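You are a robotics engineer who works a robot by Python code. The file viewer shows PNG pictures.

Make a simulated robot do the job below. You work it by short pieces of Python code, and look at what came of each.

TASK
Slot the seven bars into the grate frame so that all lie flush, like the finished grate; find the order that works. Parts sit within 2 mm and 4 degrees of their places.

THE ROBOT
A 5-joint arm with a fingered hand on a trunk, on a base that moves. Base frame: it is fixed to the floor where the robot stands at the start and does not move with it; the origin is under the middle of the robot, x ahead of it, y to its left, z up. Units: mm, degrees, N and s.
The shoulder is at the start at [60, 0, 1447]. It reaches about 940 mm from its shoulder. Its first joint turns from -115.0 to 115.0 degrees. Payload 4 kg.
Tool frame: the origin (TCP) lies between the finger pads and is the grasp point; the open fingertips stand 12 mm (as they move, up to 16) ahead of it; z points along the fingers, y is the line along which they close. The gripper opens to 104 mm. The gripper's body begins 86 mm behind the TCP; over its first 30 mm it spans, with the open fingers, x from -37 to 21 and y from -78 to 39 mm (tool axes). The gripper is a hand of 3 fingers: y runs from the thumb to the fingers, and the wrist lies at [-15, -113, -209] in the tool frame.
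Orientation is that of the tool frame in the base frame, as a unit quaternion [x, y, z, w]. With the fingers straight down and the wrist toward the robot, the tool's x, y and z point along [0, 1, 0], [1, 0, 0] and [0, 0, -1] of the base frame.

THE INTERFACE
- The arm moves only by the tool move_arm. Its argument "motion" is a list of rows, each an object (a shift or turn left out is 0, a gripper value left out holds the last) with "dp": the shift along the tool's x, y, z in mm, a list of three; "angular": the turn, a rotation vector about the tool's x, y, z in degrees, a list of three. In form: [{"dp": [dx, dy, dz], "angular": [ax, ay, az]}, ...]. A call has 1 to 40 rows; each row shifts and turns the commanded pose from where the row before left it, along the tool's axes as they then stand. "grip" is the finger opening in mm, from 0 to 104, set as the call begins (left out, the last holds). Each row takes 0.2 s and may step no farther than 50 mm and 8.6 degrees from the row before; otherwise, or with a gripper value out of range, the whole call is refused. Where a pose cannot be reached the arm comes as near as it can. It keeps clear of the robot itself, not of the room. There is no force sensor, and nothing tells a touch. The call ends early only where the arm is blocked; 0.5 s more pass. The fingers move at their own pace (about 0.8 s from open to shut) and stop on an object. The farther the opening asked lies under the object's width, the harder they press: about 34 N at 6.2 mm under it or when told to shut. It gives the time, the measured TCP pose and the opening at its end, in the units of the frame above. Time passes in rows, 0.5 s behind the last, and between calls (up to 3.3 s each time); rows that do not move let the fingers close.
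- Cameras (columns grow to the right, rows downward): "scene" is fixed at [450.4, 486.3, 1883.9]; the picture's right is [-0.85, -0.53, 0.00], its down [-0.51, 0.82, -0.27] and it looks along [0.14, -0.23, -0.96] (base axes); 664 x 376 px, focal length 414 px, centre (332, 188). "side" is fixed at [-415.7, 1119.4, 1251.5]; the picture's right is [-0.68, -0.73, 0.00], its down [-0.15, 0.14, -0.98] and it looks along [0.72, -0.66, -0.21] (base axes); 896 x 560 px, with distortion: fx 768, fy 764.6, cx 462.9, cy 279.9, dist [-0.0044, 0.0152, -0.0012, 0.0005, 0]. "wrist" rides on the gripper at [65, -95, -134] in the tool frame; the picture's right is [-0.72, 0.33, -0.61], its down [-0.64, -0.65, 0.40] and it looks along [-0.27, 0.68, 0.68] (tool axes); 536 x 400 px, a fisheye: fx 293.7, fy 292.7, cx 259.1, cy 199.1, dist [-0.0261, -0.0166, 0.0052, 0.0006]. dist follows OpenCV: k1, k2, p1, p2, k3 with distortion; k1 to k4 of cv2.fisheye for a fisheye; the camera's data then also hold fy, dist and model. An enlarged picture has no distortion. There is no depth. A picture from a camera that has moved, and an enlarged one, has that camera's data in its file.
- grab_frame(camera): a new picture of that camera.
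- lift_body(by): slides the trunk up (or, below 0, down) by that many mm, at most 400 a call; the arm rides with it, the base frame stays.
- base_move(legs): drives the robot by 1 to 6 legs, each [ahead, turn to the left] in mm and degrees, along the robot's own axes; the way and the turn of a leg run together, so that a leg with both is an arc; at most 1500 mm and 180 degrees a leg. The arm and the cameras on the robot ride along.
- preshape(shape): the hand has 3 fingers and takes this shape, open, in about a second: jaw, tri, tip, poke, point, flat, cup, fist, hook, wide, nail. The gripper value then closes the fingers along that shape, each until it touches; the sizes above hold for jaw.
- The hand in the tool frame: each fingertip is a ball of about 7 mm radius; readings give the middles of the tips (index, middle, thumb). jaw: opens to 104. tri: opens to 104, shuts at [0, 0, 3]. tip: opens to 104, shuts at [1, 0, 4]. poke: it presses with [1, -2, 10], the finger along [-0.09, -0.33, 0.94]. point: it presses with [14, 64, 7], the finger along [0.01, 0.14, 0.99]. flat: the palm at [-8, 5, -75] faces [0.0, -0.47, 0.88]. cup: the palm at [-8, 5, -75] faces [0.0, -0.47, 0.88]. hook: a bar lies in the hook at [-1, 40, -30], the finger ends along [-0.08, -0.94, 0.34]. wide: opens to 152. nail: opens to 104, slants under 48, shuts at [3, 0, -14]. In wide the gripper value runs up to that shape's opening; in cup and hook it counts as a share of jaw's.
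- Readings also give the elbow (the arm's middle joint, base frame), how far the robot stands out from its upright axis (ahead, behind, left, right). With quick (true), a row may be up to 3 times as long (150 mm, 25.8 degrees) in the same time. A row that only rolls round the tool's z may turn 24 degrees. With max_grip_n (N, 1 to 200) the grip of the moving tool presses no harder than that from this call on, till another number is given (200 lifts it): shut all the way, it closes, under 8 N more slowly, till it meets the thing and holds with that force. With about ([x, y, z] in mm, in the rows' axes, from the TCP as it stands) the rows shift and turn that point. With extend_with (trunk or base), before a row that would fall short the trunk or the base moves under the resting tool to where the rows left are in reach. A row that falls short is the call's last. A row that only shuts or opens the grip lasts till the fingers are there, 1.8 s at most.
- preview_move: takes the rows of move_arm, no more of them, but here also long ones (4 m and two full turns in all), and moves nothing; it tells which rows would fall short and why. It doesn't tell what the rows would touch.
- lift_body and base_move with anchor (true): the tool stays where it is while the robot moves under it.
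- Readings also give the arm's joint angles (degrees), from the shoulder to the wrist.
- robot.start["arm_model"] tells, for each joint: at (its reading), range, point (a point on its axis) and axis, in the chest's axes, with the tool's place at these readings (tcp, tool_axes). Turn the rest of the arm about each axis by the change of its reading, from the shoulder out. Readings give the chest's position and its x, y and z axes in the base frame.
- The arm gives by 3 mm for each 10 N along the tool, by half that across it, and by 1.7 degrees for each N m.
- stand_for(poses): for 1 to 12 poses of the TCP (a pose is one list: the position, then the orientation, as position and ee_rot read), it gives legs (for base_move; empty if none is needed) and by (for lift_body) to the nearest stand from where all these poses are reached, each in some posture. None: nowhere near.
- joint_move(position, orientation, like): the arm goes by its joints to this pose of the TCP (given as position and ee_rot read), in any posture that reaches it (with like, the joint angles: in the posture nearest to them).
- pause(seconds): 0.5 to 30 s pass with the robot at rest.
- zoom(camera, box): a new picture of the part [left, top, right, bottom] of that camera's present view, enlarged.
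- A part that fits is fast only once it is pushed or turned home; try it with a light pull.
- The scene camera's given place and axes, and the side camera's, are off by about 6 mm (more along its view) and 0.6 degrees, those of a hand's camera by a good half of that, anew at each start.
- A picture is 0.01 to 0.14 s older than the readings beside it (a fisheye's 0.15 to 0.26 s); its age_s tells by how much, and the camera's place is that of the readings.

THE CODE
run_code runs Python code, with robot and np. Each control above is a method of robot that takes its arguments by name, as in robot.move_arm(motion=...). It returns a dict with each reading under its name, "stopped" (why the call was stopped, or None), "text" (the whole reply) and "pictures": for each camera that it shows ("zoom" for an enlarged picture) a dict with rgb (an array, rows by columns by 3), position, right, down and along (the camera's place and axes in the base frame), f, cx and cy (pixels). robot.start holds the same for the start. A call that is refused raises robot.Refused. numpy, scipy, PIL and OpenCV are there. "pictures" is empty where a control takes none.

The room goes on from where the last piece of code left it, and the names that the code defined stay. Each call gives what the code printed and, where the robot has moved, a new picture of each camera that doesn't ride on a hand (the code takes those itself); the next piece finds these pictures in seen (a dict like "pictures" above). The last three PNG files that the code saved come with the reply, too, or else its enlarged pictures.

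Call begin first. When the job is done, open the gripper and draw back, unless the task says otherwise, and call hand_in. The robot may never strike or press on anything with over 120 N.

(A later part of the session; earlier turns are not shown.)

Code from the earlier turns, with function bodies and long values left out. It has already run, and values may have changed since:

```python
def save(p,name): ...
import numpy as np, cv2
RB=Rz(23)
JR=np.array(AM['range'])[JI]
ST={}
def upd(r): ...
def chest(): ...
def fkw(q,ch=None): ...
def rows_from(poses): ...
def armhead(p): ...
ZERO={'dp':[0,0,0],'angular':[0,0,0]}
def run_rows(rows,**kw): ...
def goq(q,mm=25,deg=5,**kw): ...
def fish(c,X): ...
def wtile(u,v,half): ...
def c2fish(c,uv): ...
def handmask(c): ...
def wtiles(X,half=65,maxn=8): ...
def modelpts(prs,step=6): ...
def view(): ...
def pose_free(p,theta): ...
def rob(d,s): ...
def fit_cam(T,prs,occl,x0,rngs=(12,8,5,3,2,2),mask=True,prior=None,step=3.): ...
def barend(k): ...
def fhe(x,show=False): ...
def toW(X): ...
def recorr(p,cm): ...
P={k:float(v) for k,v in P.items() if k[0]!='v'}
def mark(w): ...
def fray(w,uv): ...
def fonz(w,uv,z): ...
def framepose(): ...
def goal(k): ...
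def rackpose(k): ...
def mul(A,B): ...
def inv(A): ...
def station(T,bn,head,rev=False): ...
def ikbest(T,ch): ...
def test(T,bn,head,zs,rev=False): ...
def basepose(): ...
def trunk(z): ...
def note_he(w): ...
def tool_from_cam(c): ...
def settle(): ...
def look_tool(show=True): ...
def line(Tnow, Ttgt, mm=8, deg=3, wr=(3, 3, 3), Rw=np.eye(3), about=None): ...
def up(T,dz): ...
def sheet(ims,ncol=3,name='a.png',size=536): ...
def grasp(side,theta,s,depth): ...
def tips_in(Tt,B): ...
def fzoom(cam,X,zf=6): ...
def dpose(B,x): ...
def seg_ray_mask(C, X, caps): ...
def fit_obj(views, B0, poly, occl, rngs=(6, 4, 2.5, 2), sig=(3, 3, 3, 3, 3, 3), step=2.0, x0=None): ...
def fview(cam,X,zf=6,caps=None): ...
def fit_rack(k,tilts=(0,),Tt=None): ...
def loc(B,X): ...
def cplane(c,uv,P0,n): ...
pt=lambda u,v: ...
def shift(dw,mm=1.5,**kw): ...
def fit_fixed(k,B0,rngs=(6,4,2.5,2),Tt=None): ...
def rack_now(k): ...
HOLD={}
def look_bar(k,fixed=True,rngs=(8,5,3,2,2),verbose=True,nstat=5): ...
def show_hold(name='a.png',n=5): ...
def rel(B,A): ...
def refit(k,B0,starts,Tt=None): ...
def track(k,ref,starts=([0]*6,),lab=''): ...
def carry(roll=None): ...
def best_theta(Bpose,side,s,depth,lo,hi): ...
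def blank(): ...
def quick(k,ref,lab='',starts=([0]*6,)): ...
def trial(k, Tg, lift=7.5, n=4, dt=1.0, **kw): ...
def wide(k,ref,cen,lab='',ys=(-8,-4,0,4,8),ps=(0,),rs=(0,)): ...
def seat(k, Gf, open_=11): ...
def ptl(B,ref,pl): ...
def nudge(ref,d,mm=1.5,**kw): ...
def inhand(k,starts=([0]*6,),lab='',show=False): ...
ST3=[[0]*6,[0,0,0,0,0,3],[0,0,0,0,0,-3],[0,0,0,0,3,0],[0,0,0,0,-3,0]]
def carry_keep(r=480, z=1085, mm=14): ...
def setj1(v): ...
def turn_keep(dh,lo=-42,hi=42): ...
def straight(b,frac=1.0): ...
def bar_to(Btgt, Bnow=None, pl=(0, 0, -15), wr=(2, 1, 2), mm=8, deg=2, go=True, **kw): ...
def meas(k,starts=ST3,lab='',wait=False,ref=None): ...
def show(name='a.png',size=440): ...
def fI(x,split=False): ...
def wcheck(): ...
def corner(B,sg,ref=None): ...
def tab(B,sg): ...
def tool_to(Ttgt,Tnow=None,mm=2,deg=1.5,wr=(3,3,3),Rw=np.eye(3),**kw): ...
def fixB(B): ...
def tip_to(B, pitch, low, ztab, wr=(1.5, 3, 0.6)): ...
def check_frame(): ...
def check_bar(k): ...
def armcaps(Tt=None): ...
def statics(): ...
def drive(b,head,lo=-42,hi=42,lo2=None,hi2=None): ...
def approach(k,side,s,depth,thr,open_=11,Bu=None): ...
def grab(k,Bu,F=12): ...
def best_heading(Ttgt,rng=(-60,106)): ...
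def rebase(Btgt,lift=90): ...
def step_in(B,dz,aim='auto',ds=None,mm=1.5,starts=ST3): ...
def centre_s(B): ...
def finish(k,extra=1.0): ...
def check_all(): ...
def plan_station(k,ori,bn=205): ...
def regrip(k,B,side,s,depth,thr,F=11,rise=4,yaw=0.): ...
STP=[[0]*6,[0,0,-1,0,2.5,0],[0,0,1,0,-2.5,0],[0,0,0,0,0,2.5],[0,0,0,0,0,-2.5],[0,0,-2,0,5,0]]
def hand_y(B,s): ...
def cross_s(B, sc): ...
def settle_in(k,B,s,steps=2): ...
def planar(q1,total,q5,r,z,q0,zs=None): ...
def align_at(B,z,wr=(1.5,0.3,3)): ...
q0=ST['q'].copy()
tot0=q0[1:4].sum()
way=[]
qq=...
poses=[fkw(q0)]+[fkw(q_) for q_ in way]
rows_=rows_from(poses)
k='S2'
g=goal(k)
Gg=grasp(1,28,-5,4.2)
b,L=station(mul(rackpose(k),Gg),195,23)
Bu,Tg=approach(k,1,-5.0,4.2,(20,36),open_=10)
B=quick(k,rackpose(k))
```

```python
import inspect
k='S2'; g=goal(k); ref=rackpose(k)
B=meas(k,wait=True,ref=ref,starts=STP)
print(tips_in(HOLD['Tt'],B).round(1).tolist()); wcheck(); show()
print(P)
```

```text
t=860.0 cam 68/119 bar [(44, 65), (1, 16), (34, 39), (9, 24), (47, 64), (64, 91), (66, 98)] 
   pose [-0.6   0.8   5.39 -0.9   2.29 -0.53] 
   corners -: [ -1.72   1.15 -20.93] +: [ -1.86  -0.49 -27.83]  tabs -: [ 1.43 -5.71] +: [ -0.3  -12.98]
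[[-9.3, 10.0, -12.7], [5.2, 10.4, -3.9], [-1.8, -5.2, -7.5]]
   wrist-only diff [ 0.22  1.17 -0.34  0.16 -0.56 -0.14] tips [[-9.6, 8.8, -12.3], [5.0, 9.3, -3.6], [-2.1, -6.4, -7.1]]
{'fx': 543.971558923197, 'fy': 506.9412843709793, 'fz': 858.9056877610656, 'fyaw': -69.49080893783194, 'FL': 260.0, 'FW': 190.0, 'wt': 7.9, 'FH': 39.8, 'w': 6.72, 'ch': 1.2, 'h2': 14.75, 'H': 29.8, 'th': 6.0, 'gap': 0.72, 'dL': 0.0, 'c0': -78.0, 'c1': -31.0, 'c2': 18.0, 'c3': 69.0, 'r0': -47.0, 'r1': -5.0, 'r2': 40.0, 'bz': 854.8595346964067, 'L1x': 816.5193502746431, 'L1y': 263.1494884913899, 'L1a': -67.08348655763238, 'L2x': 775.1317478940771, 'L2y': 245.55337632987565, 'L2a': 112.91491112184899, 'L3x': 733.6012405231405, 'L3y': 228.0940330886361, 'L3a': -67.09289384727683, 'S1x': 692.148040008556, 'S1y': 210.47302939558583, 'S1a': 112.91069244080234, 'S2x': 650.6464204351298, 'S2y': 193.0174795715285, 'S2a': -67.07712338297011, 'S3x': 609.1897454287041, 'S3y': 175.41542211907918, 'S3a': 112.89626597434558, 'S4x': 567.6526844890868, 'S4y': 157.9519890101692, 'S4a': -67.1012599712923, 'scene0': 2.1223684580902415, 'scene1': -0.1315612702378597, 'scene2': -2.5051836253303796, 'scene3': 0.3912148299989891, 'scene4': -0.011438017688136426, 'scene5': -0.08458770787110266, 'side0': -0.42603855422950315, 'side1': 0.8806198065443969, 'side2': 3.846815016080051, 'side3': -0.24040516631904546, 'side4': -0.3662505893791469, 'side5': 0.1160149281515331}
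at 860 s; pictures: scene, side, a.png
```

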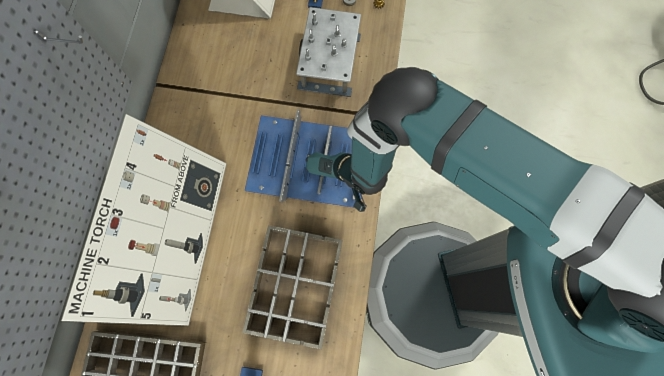

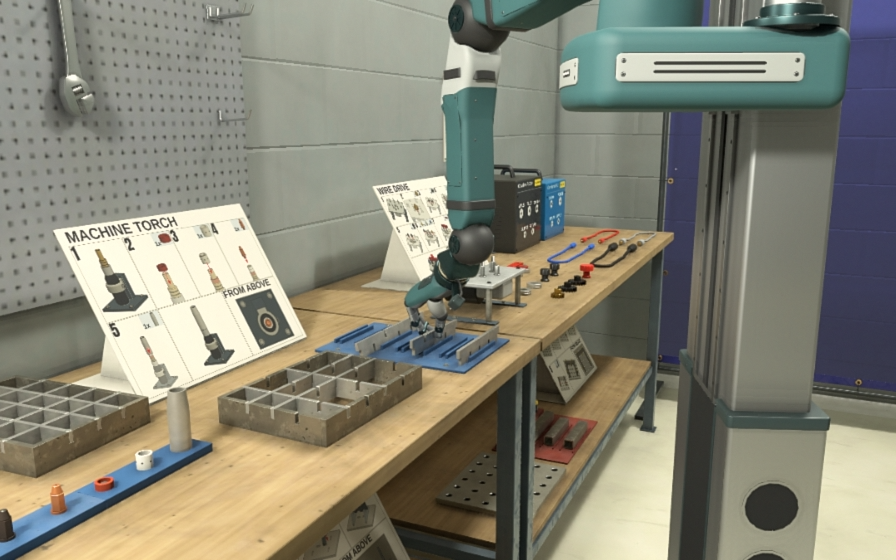

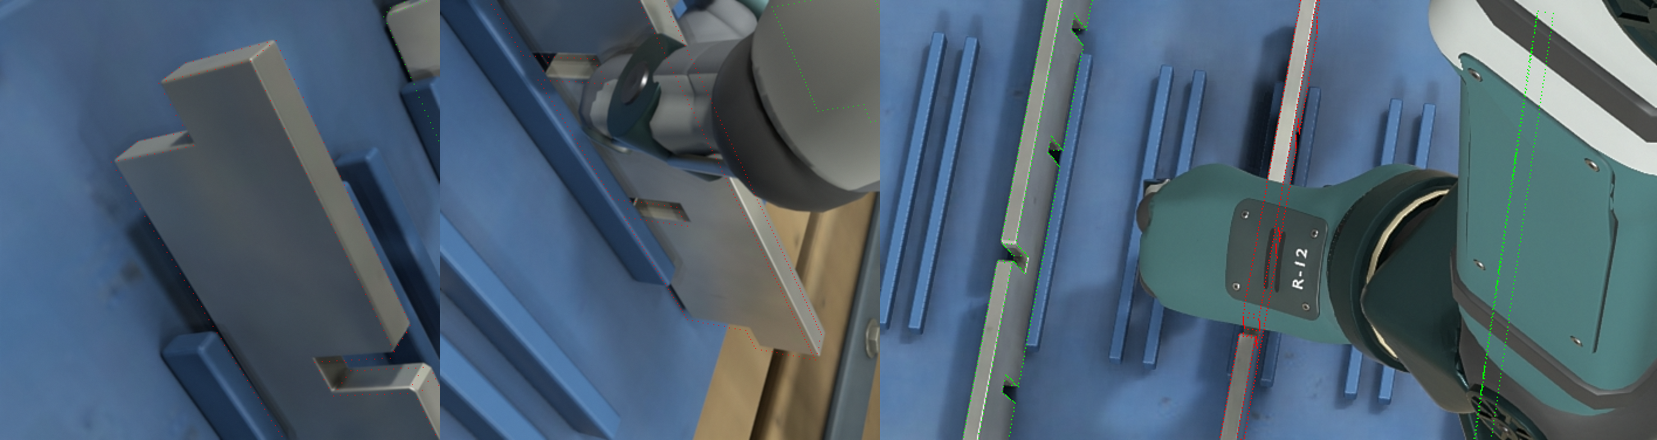

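```python
nudge(ref,[0,0,8.5],mm=2); B=meas(k,wait=True,ref=ref,starts=STP); print(tips_in(HOLD['Tt'],B).round(1).tolist())
```

```text
 t=862.0 cam 113/186 bar [(63, 89), (39, 44), (41, 48), (37, 51), (59, 62), (119, 169), (128, 168)] 
   pose [-0.67  0.45 15.02 -0.39  1.18 -2.65] 
   corners -: [ -1.17   4.26 -13.01] +: [ -1.4   -3.74 -16.53]  tabs -: [4.57 2.13] +: [-3.86 -1.58]
[[-10.0, 8.4, -12.0], [4.6, 9.4, -3.4], [-3.2, -7.7, -7.5]]
at 862 s; pictures: scene, side, 1979_zoom.png, 1980_zoom.png, 1981_zoom.png
```

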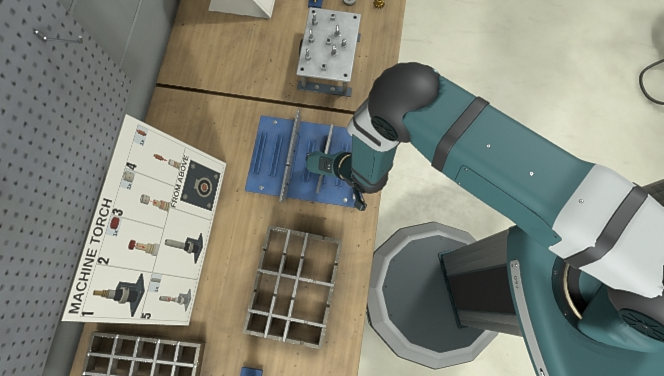

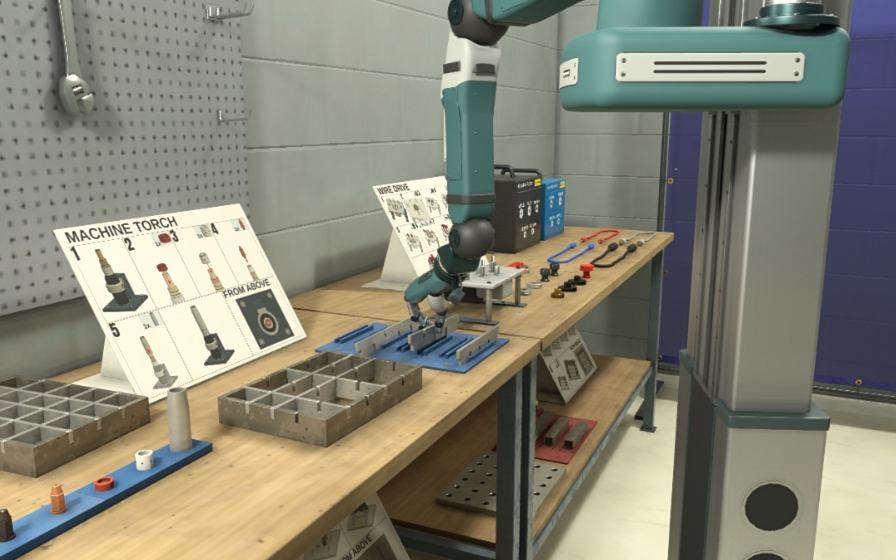

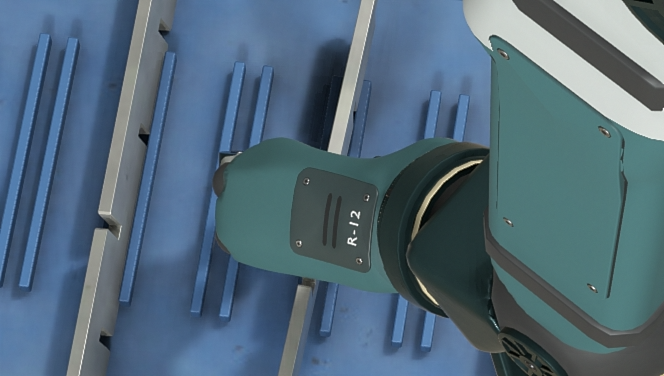

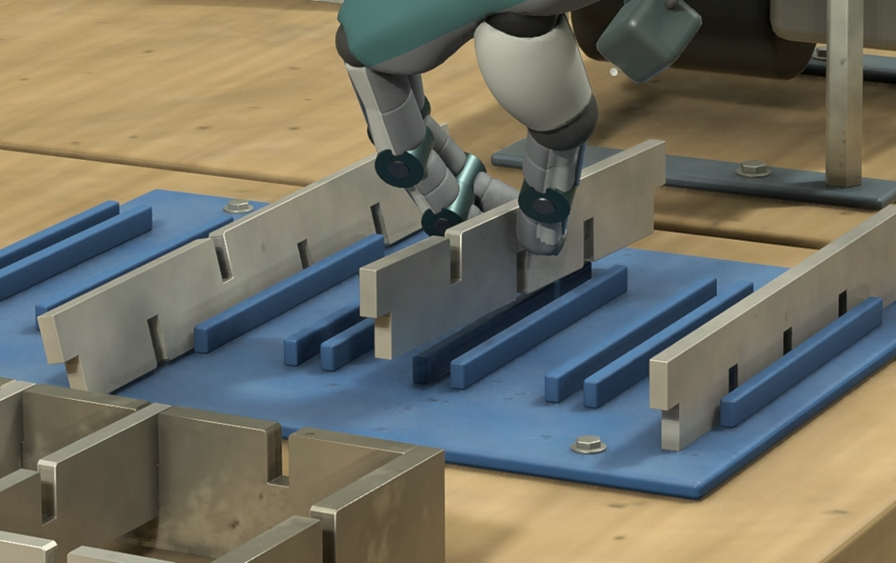

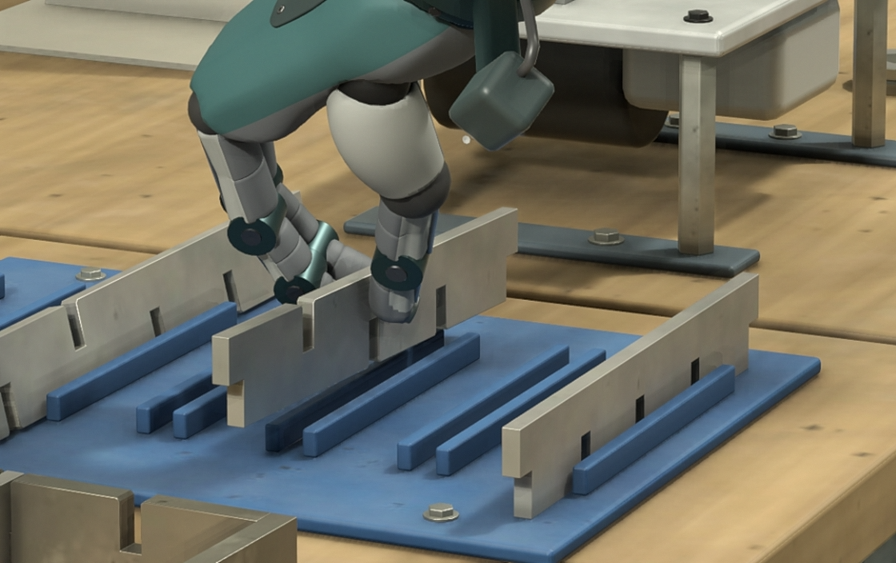

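```python
nudge(ref,[0,-7.1,0],mm=2); B=meas(k,wait=True,ref=ref,starts=STP)
r_=rel(B,ref); nudge(ref,[0,-6.8-r_[1],-(r_[2]-9.3)-0.3],mm=1.5); B=meas(k,wait=True,ref=ref,starts=STP); print(tips_in(HOLD['Tt'],B).round(1).tolist())
```

```text
t=863.8 cam 109/192 bar [(20, 38), (1, 20), (8, 17), (15, 23), (65, 67), (146, 160), (145, 160)] 
   pose [-0.63 -6.45 14.59 -0.11  0.96 -2.88] 
   corners -: [ -1.01  -2.15 -13.76] +: [ -1.25 -10.83 -16.65]  tabs -: [-1.9   1.37] +: [-11.04  -1.68]
 t=865.5 cam 134/211 bar [(34, 61), (1, 3), (6, 22), (34, 40), (55, 65), (90, 146), (91, 147)] 
   pose [-1.69 -6.82  9.54 -0.64  0.46 -3.02] 
   corners -: [ -1.82  -2.6  -19.58] +: [ -2.06 -11.7  -20.93]  tabs -: [-2.19 -4.5 ] +: [-11.78  -5.92]
[[-9.8, 10.0, -12.7], [4.5, 9.5, -4.0], [-2.9, -6.0, -8.2]]
at 865 s; pictures: scene, side, 2008_zoom.png, 2009_zoom.png, 2010_zoom.png
```

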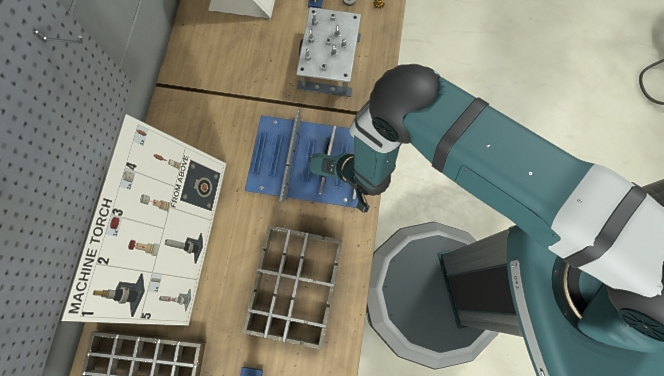

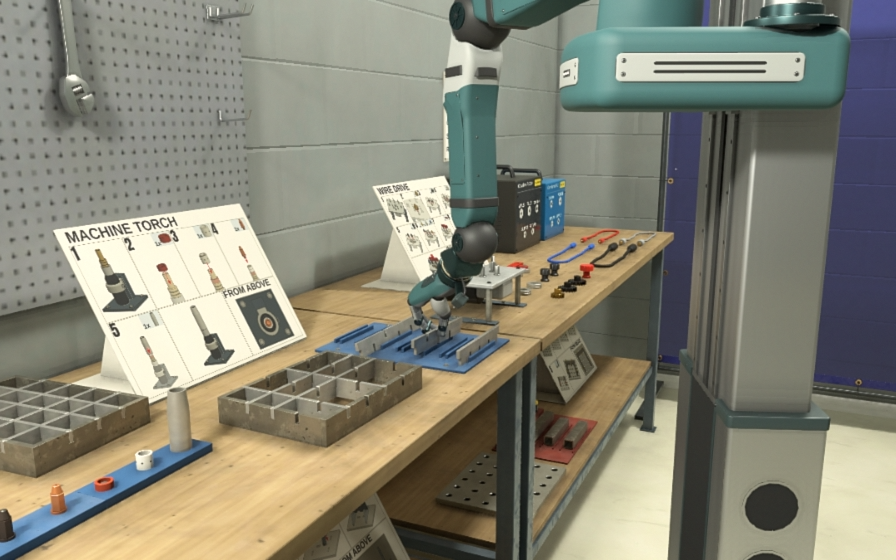

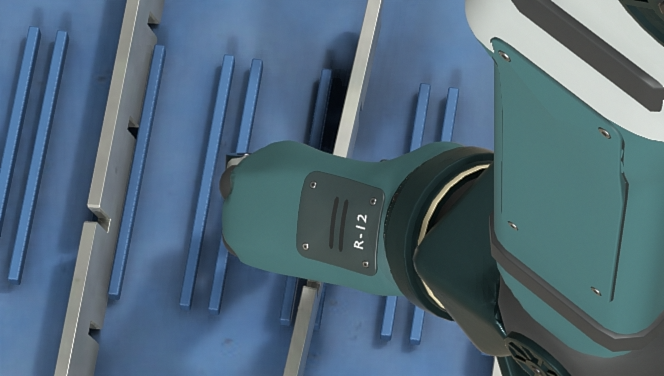

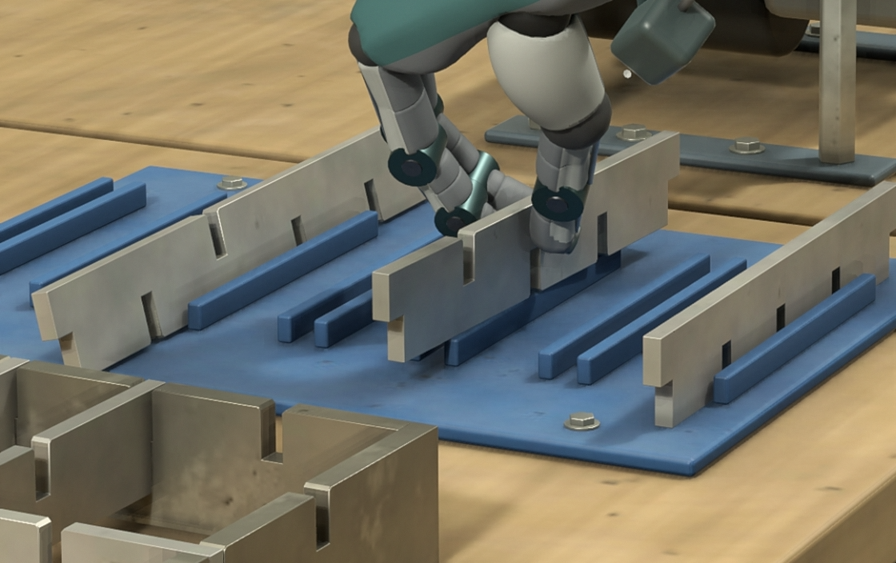

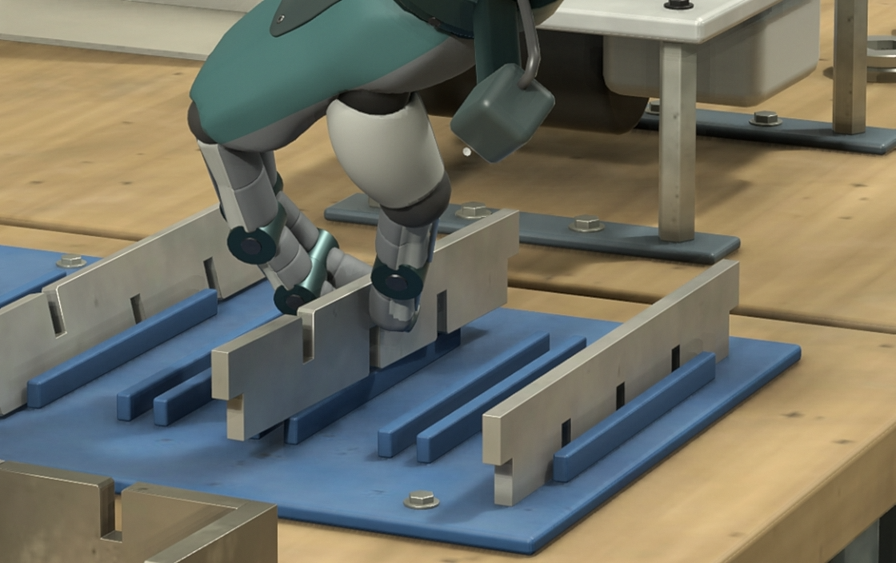

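```python
nudge(ref,[0,0,-0.5],mm=1)
run_rows([ZERO]*2,grip=6.5); print(ST['r']['fingertips'])
nudge(ref,[0,0,-2.2],mm=1.3); fixB(B)
run_rows([ZERO]*4,grip=0,max_grip_n=11)
B=meas(k,wait=True,ref=ref,starts=STP); print(tips_in(HOLD['Tt'],B).round(1).tolist())
```

```text
[[8.5, 9.9, 4.1], [-8.0, 10.9, 3.4], [0.6, -10.6, 3.1]]
 t=869.0 cam 108/178 bar [(31, 72), (1, 1), (15, 33), (18, 41), (66, 70), (74, 98), (75, 101)] 
   pose [-1.13 -6.33  8.39 -0.64 -0.76 -2.59] 
   corners -: [ -0.64  -2.77 -22.57] +: [ -0.83 -10.57 -20.23]  tabs -: [-2.39 -7.59] +: [-10.6   -5.12]
[[-9.2, 9.7, -15.9], [5.2, 8.6, -8.1], [-0.4, -6.5, -11.4]]
at 869 s; pictures: scene, side, 2026_zoom.png, 2027_zoom.png, 2028_zoom.png
```

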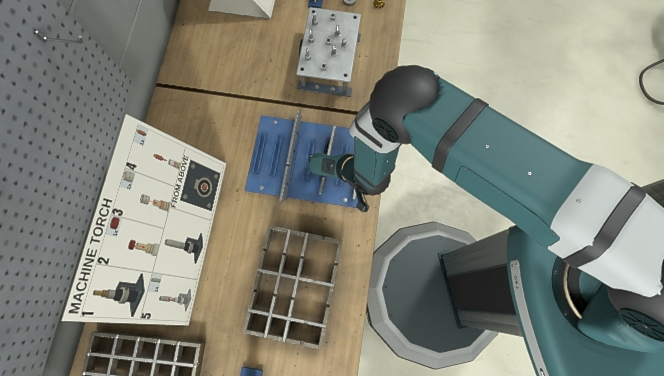

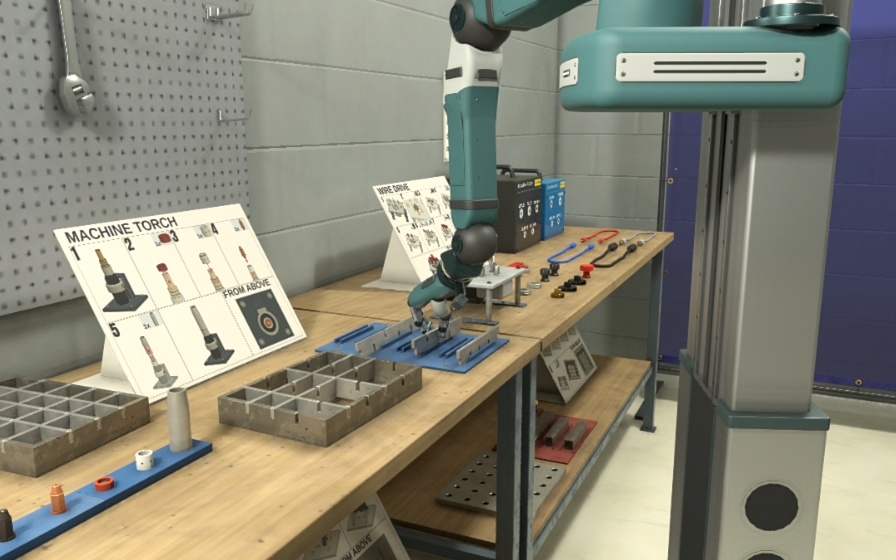

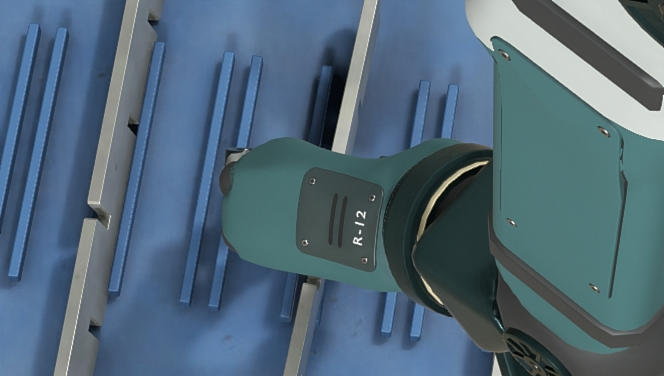

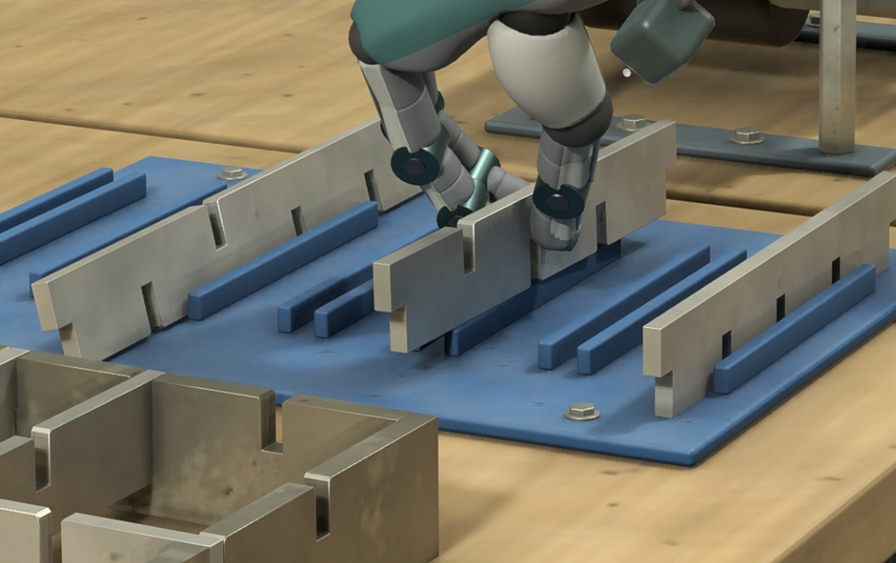

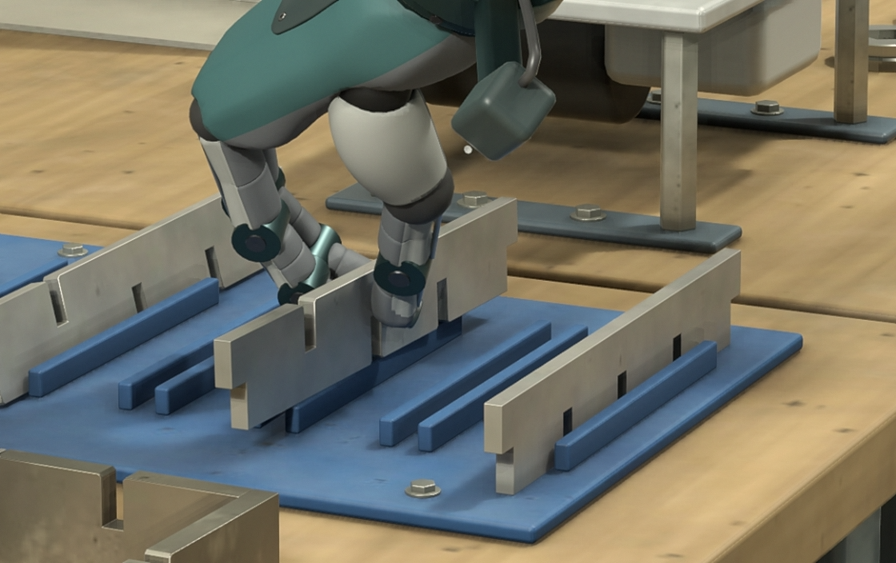

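```python
nudge(ref,[0,0,6],mm=2); B=meas(k,wait=True,ref=ref,starts=STP); print(tips_in(HOLD['Tt'],B).round(1).tolist())
upd(robot.pause(seconds=2.5)); B=meas(k,ref=ref,starts=STP); print(tips_in(HOLD['Tt'],B).round(1).tolist(),ST['r']['fingertips']); wcheck(); show()
```

```text
t=870.6 cam 189/274 bar [(63, 89), (34, 39), (35, 48), (35, 47), (65, 67), (136, 158), (140, 157)] 
   pose [-1.   -5.84 15.8  -2.11 -0.25 -2.35] 
   corners -: [ -0.83  -3.4  -14.42] +: [ -0.97 -10.46 -13.55]  tabs -: [-2.66  0.6 ] +: [-10.1    1.51]
[[-9.2, 9.0, -14.1], [5.2, 9.1, -5.9], [-1.9, -6.9, -10.7]]
 t=873.1 cam 191/278 bar [(67, 87), (39, 40), (40, 49), (31, 46), (65, 68), (142, 156), (144, 156)] 
   pose [-0.89 -6.24 15.66 -1.33 -1.61 -2.98] 
   corners -: [  0.08  -2.49 -16.61] +: [ -0.22 -11.42 -11.64]  tabs -: [-1.89 -1.7 ] +: [-11.29   3.54]
[[-9.6, 8.9, -14.1], [4.3, 8.4, -5.7], [-2.6, -7.7, -9.6]] [[8.7, 8.2, 4.2], [-7.5, 7.2, 2.9], [1.0, -8.7, 2.6]]
   wrist-only diff [-0.04 -0.14  0.13  0.15  0.05  0.05] tips [[-9.6, 9.0, -14.3], [4.4, 8.6, -5.9], [-2.6, -7.6, -9.7]]
at 873 s; pictures: scene, side, a.png
```

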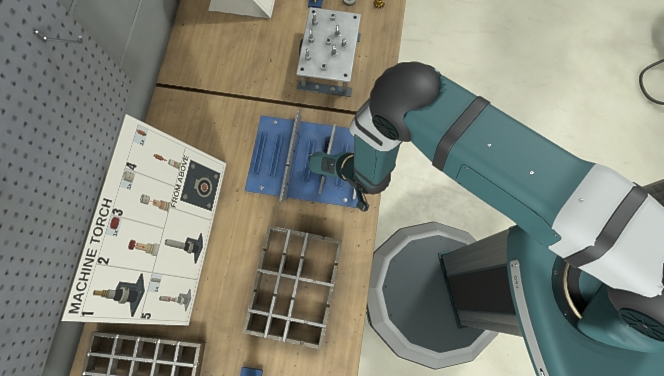

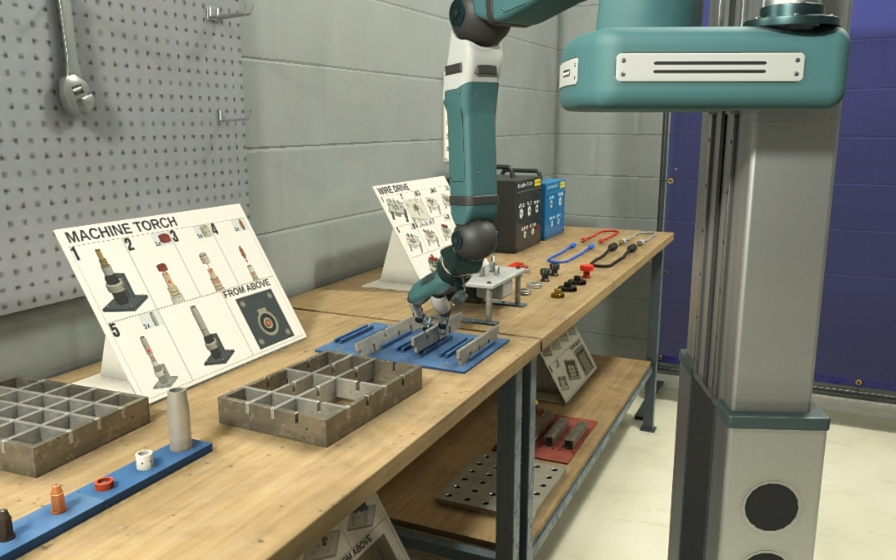

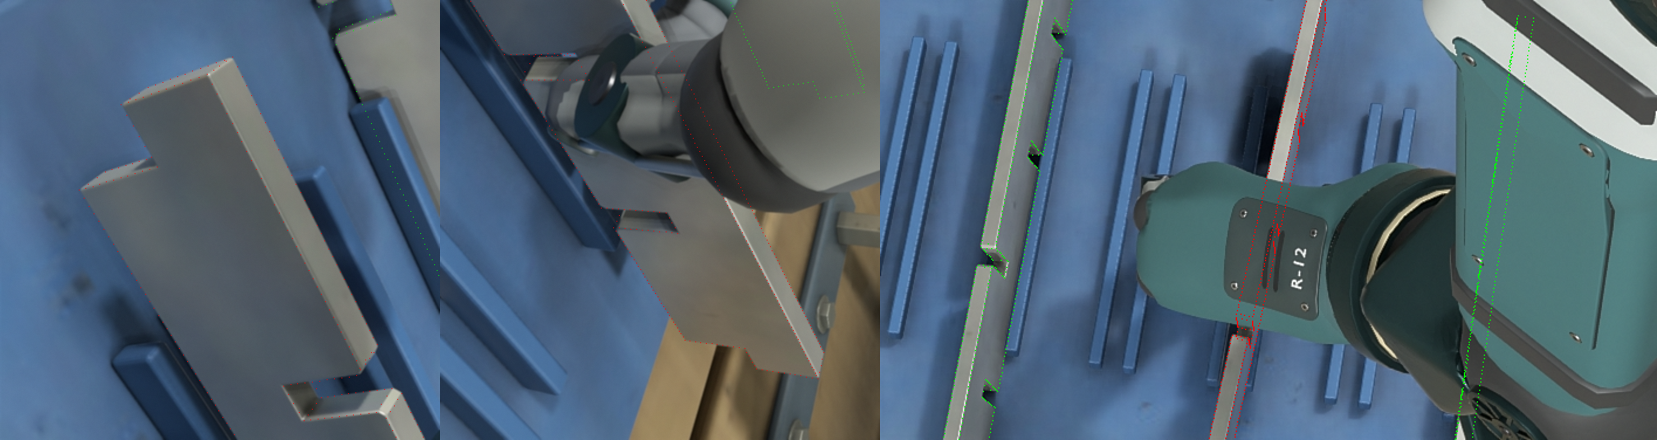

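```python
upd(robot.pause(seconds=3)); B=meas(k,ref=ref,starts=STP); print(tips_in(HOLD['Tt'],B).round(1).tolist(),ST['r']['fingertips'])
if abs(rel(B,ref)[4])<4:
    shift([0,0,50],mm=6); shift([0,0,60],mm=12); inhand(k,ST3,'up')
    carry_keep(r=460,z=1085); inhand(k,ST3,'carry')
    for ori in ([0,0,0],[0,2,0],[0,-2,0]): plan_station(k,ori,200)
print(ST['q'],ST['p']@RB)
```

```text
t=876.1 cam 190/280 bar [(66, 87), (38, 39), (34, 48), (37, 47), (65, 67), (142, 156), (141, 157)] 
   pose [-0.81 -6.22 15.67 -1.37 -1.63 -3.13] 
   corners -: [  0.18  -2.28 -16.63] +: [ -0.14 -11.64 -11.59]  tabs -: [-1.65 -1.73] +: [-11.52   3.58]
[[-9.7, 8.9, -14.2], [6.6, 8.3, -6.1], [-2.7, -7.8, -9.7]] [[8.7, 8.2, 4.2], [-9.5, 6.9, 4.3], [1.0, -8.7, 2.6]]
up t=880.3 change [ 0.37 -0.12  0.34  0.3   2.66  2.74] [(88, 109), (38, 47)] tips [[-8.8, 7.8, -13.7], [6.0, 8.5, -6.8], [-1.5, -7.3, -9.9]]
carry t=882.5 change [ 0.18  0.13 -0.05 -0.4   0.48  0.32] [(87, 106), (42, 48)] tips [[-8.8, 7.8, -13.7], [5.9, 8.4, -6.7], [-2.5, -7.9, -10.1]]
[0, 0, 0] [ 200.   -400.85    0.  ] L 581
[0, 2, 0] [ 200.   -439.76    0.  ] L 616
[0, -2, 0] [ 200.   -366.75    0.  ] L 550
[ 53.1  50.8 130.2 -46.2 -42. ] [ 638.18  -55.68 1086.3 ]
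at 882 s; pictures: scene, side, 2075_zoom.png, 2078_zoom.png, 2079_zoom.png
```

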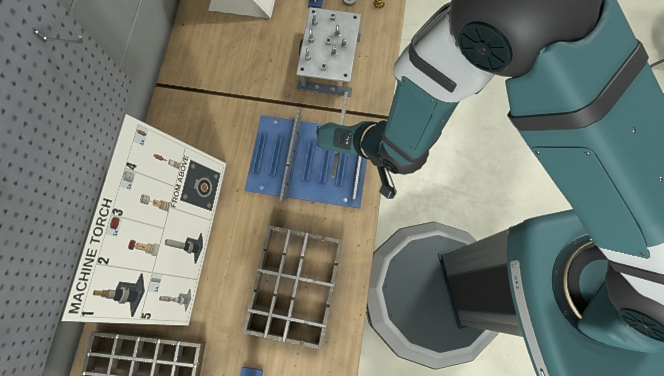

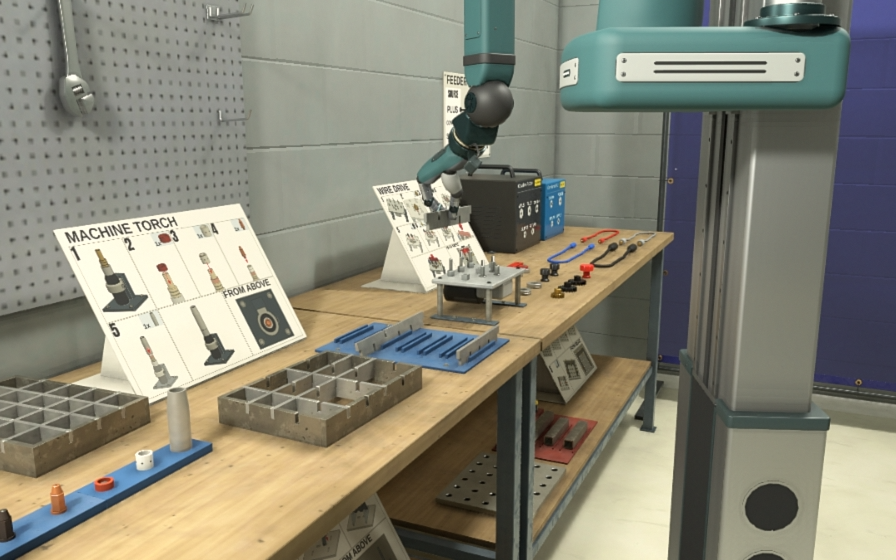

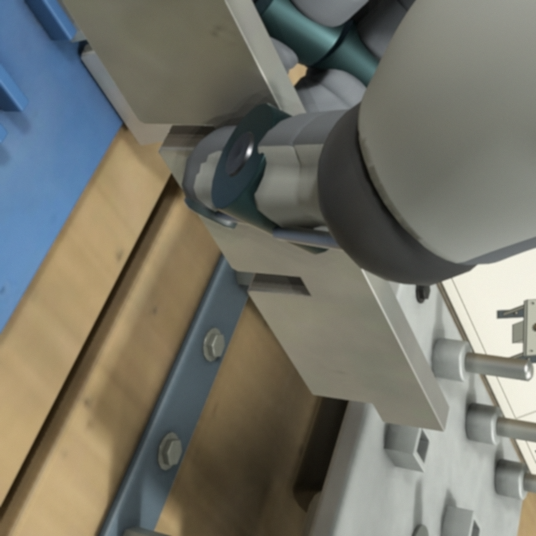

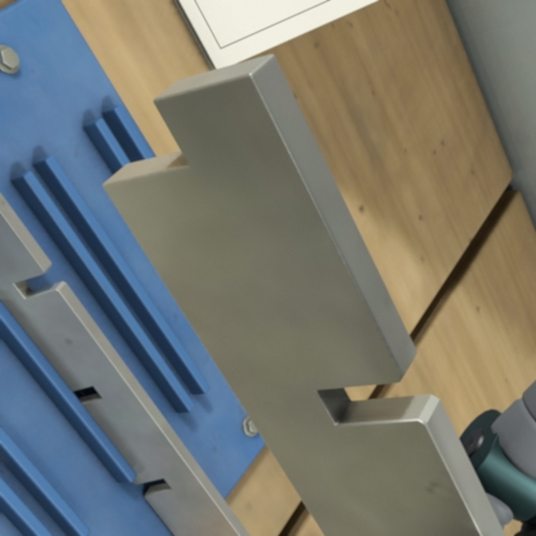

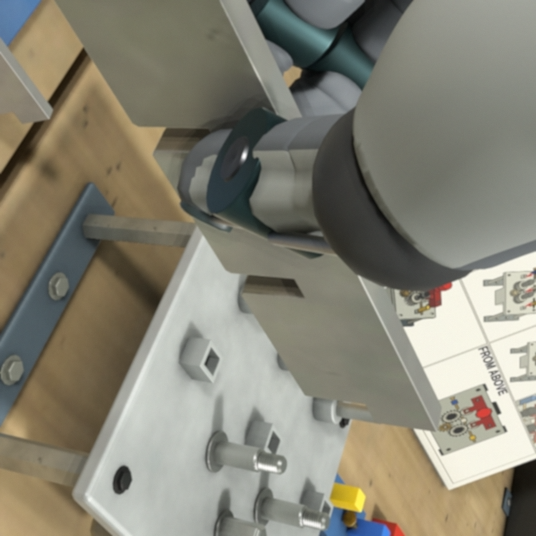

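```python
b,L=plan_station(k,[0,0.3,0],200)
drive(b,23,lo=-35,hi=42,lo2=0,hi2=60)
print(ST['q'],ST['p']@RB); B=inhand(k,ST3,'arrived')
for ori in ([0,0,0],[0,2,0],[0,-2,0]): plan_station(k,ori,200)
```

```text
[0, 0.3, 0] [ 200.   -406.36    0.  ] L 586
base [ 198.65 -411.64    0.  ] heading 112.64
base [ 200.16 -412.94    0.  ] want [ 200.   -406.36    0.  ] heading 23.51
[  0.   51.  130.2 -46.5 -41.9] [ 719.55 -421.13 1085.2 ]
arrived t=897.9 change [ 0.14  0.57 -0.31 -0.25 -0.46 -1.44] [(84, 111), (48, 50)] tips [[-9.3, 6.8, -14.2], [4.8, 7.8, -6.0], [-2.4, -7.2, -9.7]]
[0, 0, 0] [ 200.   -446.39    0.  ] L 618
[0, 2, 0] [ 200.   -490.27    0.  ] L 658
[0, -2, 0] [ 200.  -408.1    0. ] L 583
at 898 s; pictures: scene, side, 2087_zoom.png, 2088_zoom.png
```

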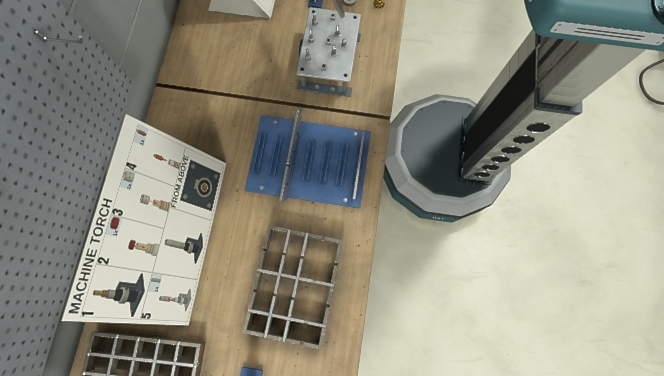

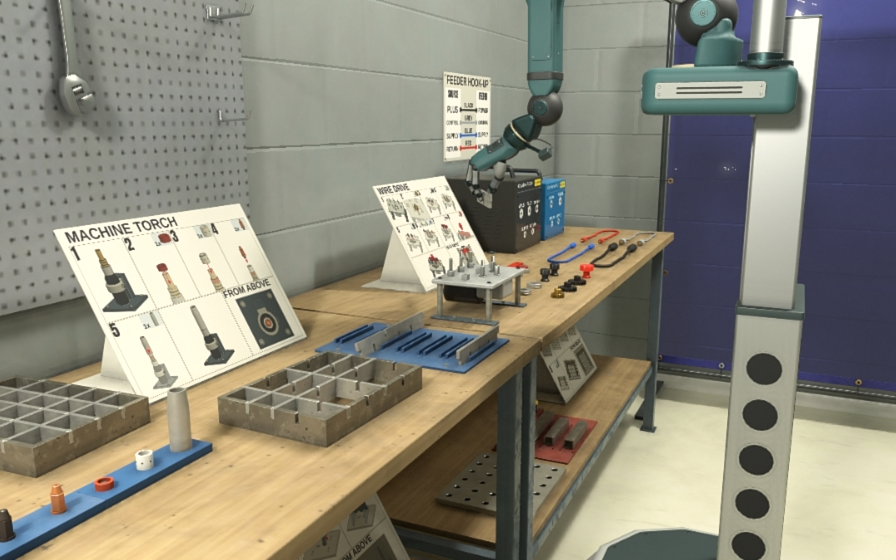

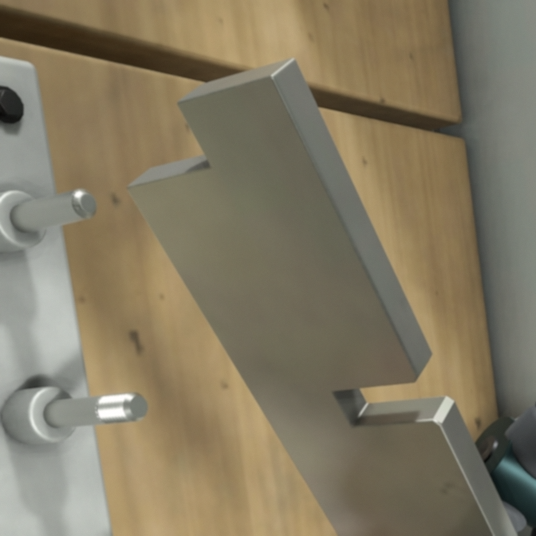

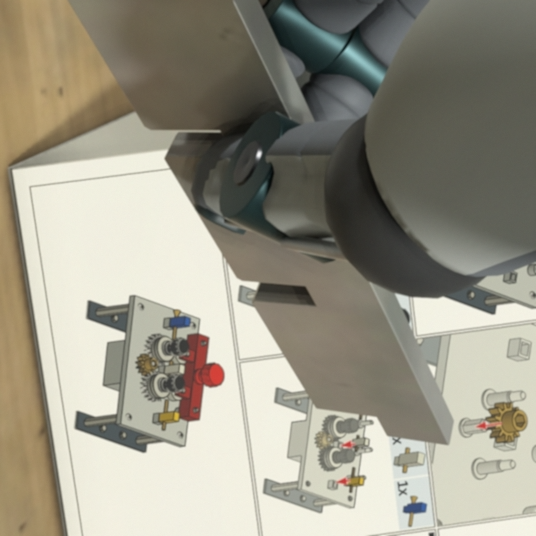

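```python
Ttg=mul(dpose(g,[0,0,75+147,0,0,0]),inv(HOLD['G']))
q,ep,er=ikbest(Ttg,chest()); print(q,ep,er,JR)
Rc,pc,h=chest()
for zs in (1340,1300,1260):
    for zz in (0,75):
        print(zs,zz,ikbest(mul(dpose(g,[0,0,zz,0,0,0]),inv(HOLD['G'])),(Rc,np.r_[pc[:2],zs],h)))
```

```text
[-54.66  72.85  67.67  -7.66 -42.98] [-0.  0.  0.] [-0.15 -0.71 -0.72] [[-112.  112.]
 [ -18.  155.]
 [   2.  147.]
 [-115.  115.]
 [-172.  172.]]
1340 0 (array([-54.66,  91.97,  49.13,  -8.25, -42.98]), array([-0.,  0.,  0.]), array([-0.15, -0.71, -0.72]))
1340 75 (array([-54.66,  78.96,  62.68,  -8.78, -42.98]), array([-0.,  0., -0.]), array([-0.15, -0.71, -0.72]))
1300 0 (array([-54.66,  84.65,  57.24,  -9.03, -42.98]), array([-0.,  0., -0.]), array([-0.15, -0.71, -0.72]))
1300 75 (array([-54.66,  72.99,  67.56,  -7.69, -42.98]), array([-0.,  0., -0.]), array([-0.15, -0.71, -0.72]))
1260 0 (array([-54.66,  78.18,  63.36,  -8.69, -42.98]), array([-0.,  0., -0.]), array([-0.15, -0.71, -0.72]))
1260 75 (array([-54.66,  67.47,  71.3 ,  -5.91, -42.98]), array([-0.,  0., -0.]), array([-0.15, -0.71, -0.72]))
at 898 s; pictures: none, as the robot has not moved
```

```python
setj1(-54.7)
print(bar_to(dpose(g,[0,0,75+147,0,0,0]),wr=(1.3,1.2,1.7),mm=14)[1]); print(ST['p']@RB,ST['q'])
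trunk(1300); print(ST['p']@RB,ST['q'])
B=meas(k,wait=True); print(tips_in(HOLD['Tt'],B).round(1).tolist()); show()
```

```text
[-0.46 -0.85 -0.5 ]
[ 693.12  189.44 1072.3 ] [-54.6  73.7  66.3  -7.1 -43.2]
[692.6  188.46 924.9 ] [-54.6  73.6  66.4  -7.2 -43.2]
 t=910.0 cam 1037/1452 bar [(51, 84), (33, 40), (32, 44), (26, 45), (85, 96), (151, 182), (141, 169)] 
   pose [ 0.09  4.36 71.76 -2.46  0.51 -1.24] 
   corners -: [-0.17  4.97 42.72] +: [-0.21  1.2  41.26]  tabs -: [ 5.71 57.8 ] +: [ 1.75 56.26]
[[-9.9, 7.9, -13.5], [5.7, 8.1, -4.4], [-2.7, -7.8, -9.6]]
at 910 s; pictures: scene, side, a.png
```

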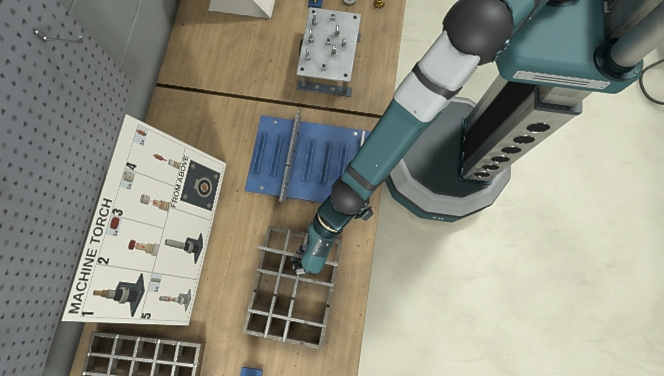

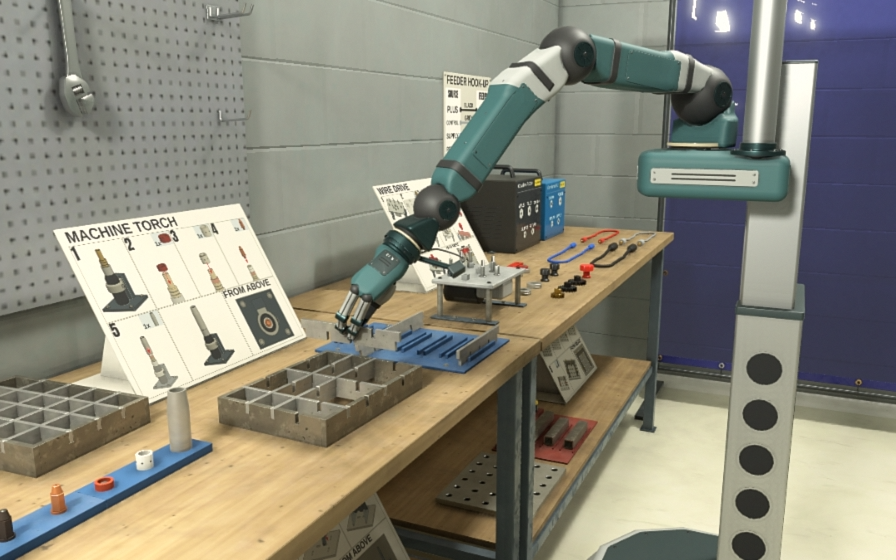

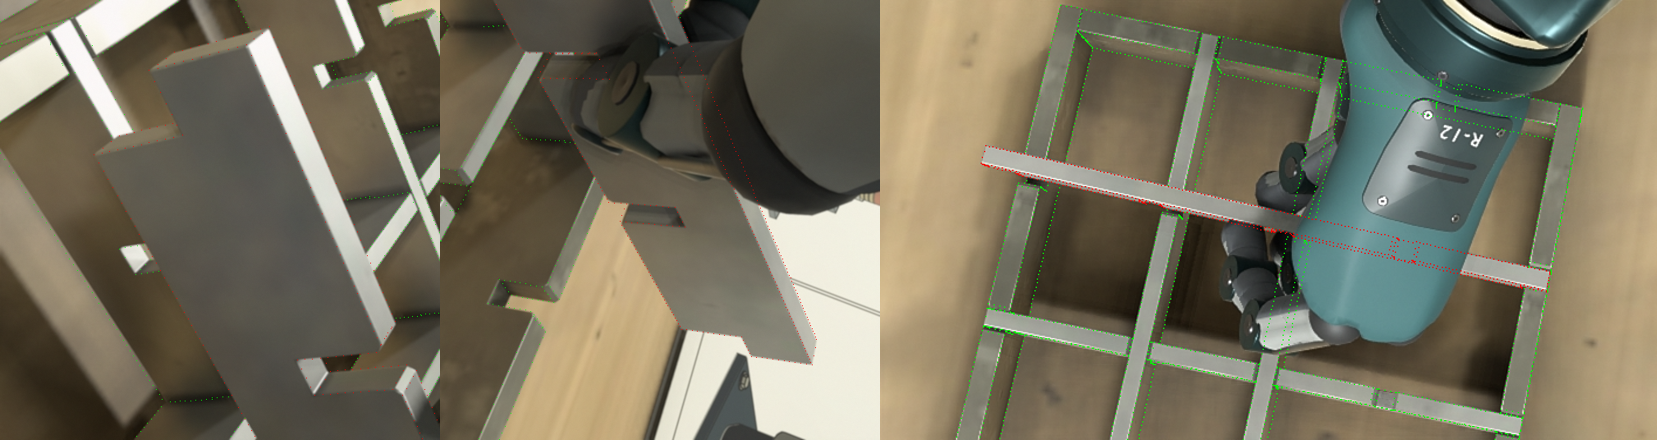

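```python
print(bar_to(dpose(g,[0,0,40,0,0,0]),B,wr=(1.3,1.2,1.2),mm=5)[1])
B=meas(k,wait=True); print(tips_in(HOLD['Tt'],B).round(1).tolist()); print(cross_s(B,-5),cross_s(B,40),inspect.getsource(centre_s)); show()
```

```text
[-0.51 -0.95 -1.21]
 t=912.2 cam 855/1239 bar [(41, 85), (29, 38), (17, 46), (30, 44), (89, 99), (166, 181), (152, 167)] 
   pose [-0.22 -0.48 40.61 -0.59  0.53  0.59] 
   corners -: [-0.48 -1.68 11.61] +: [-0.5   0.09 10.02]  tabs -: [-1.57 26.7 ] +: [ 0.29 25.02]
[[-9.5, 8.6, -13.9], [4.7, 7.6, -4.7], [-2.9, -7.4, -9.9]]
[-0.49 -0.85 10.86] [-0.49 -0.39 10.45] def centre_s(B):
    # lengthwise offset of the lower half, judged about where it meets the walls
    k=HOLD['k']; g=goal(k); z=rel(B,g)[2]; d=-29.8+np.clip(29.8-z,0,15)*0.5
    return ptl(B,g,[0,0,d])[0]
at 912 s; pictures: scene, side, a.png
```

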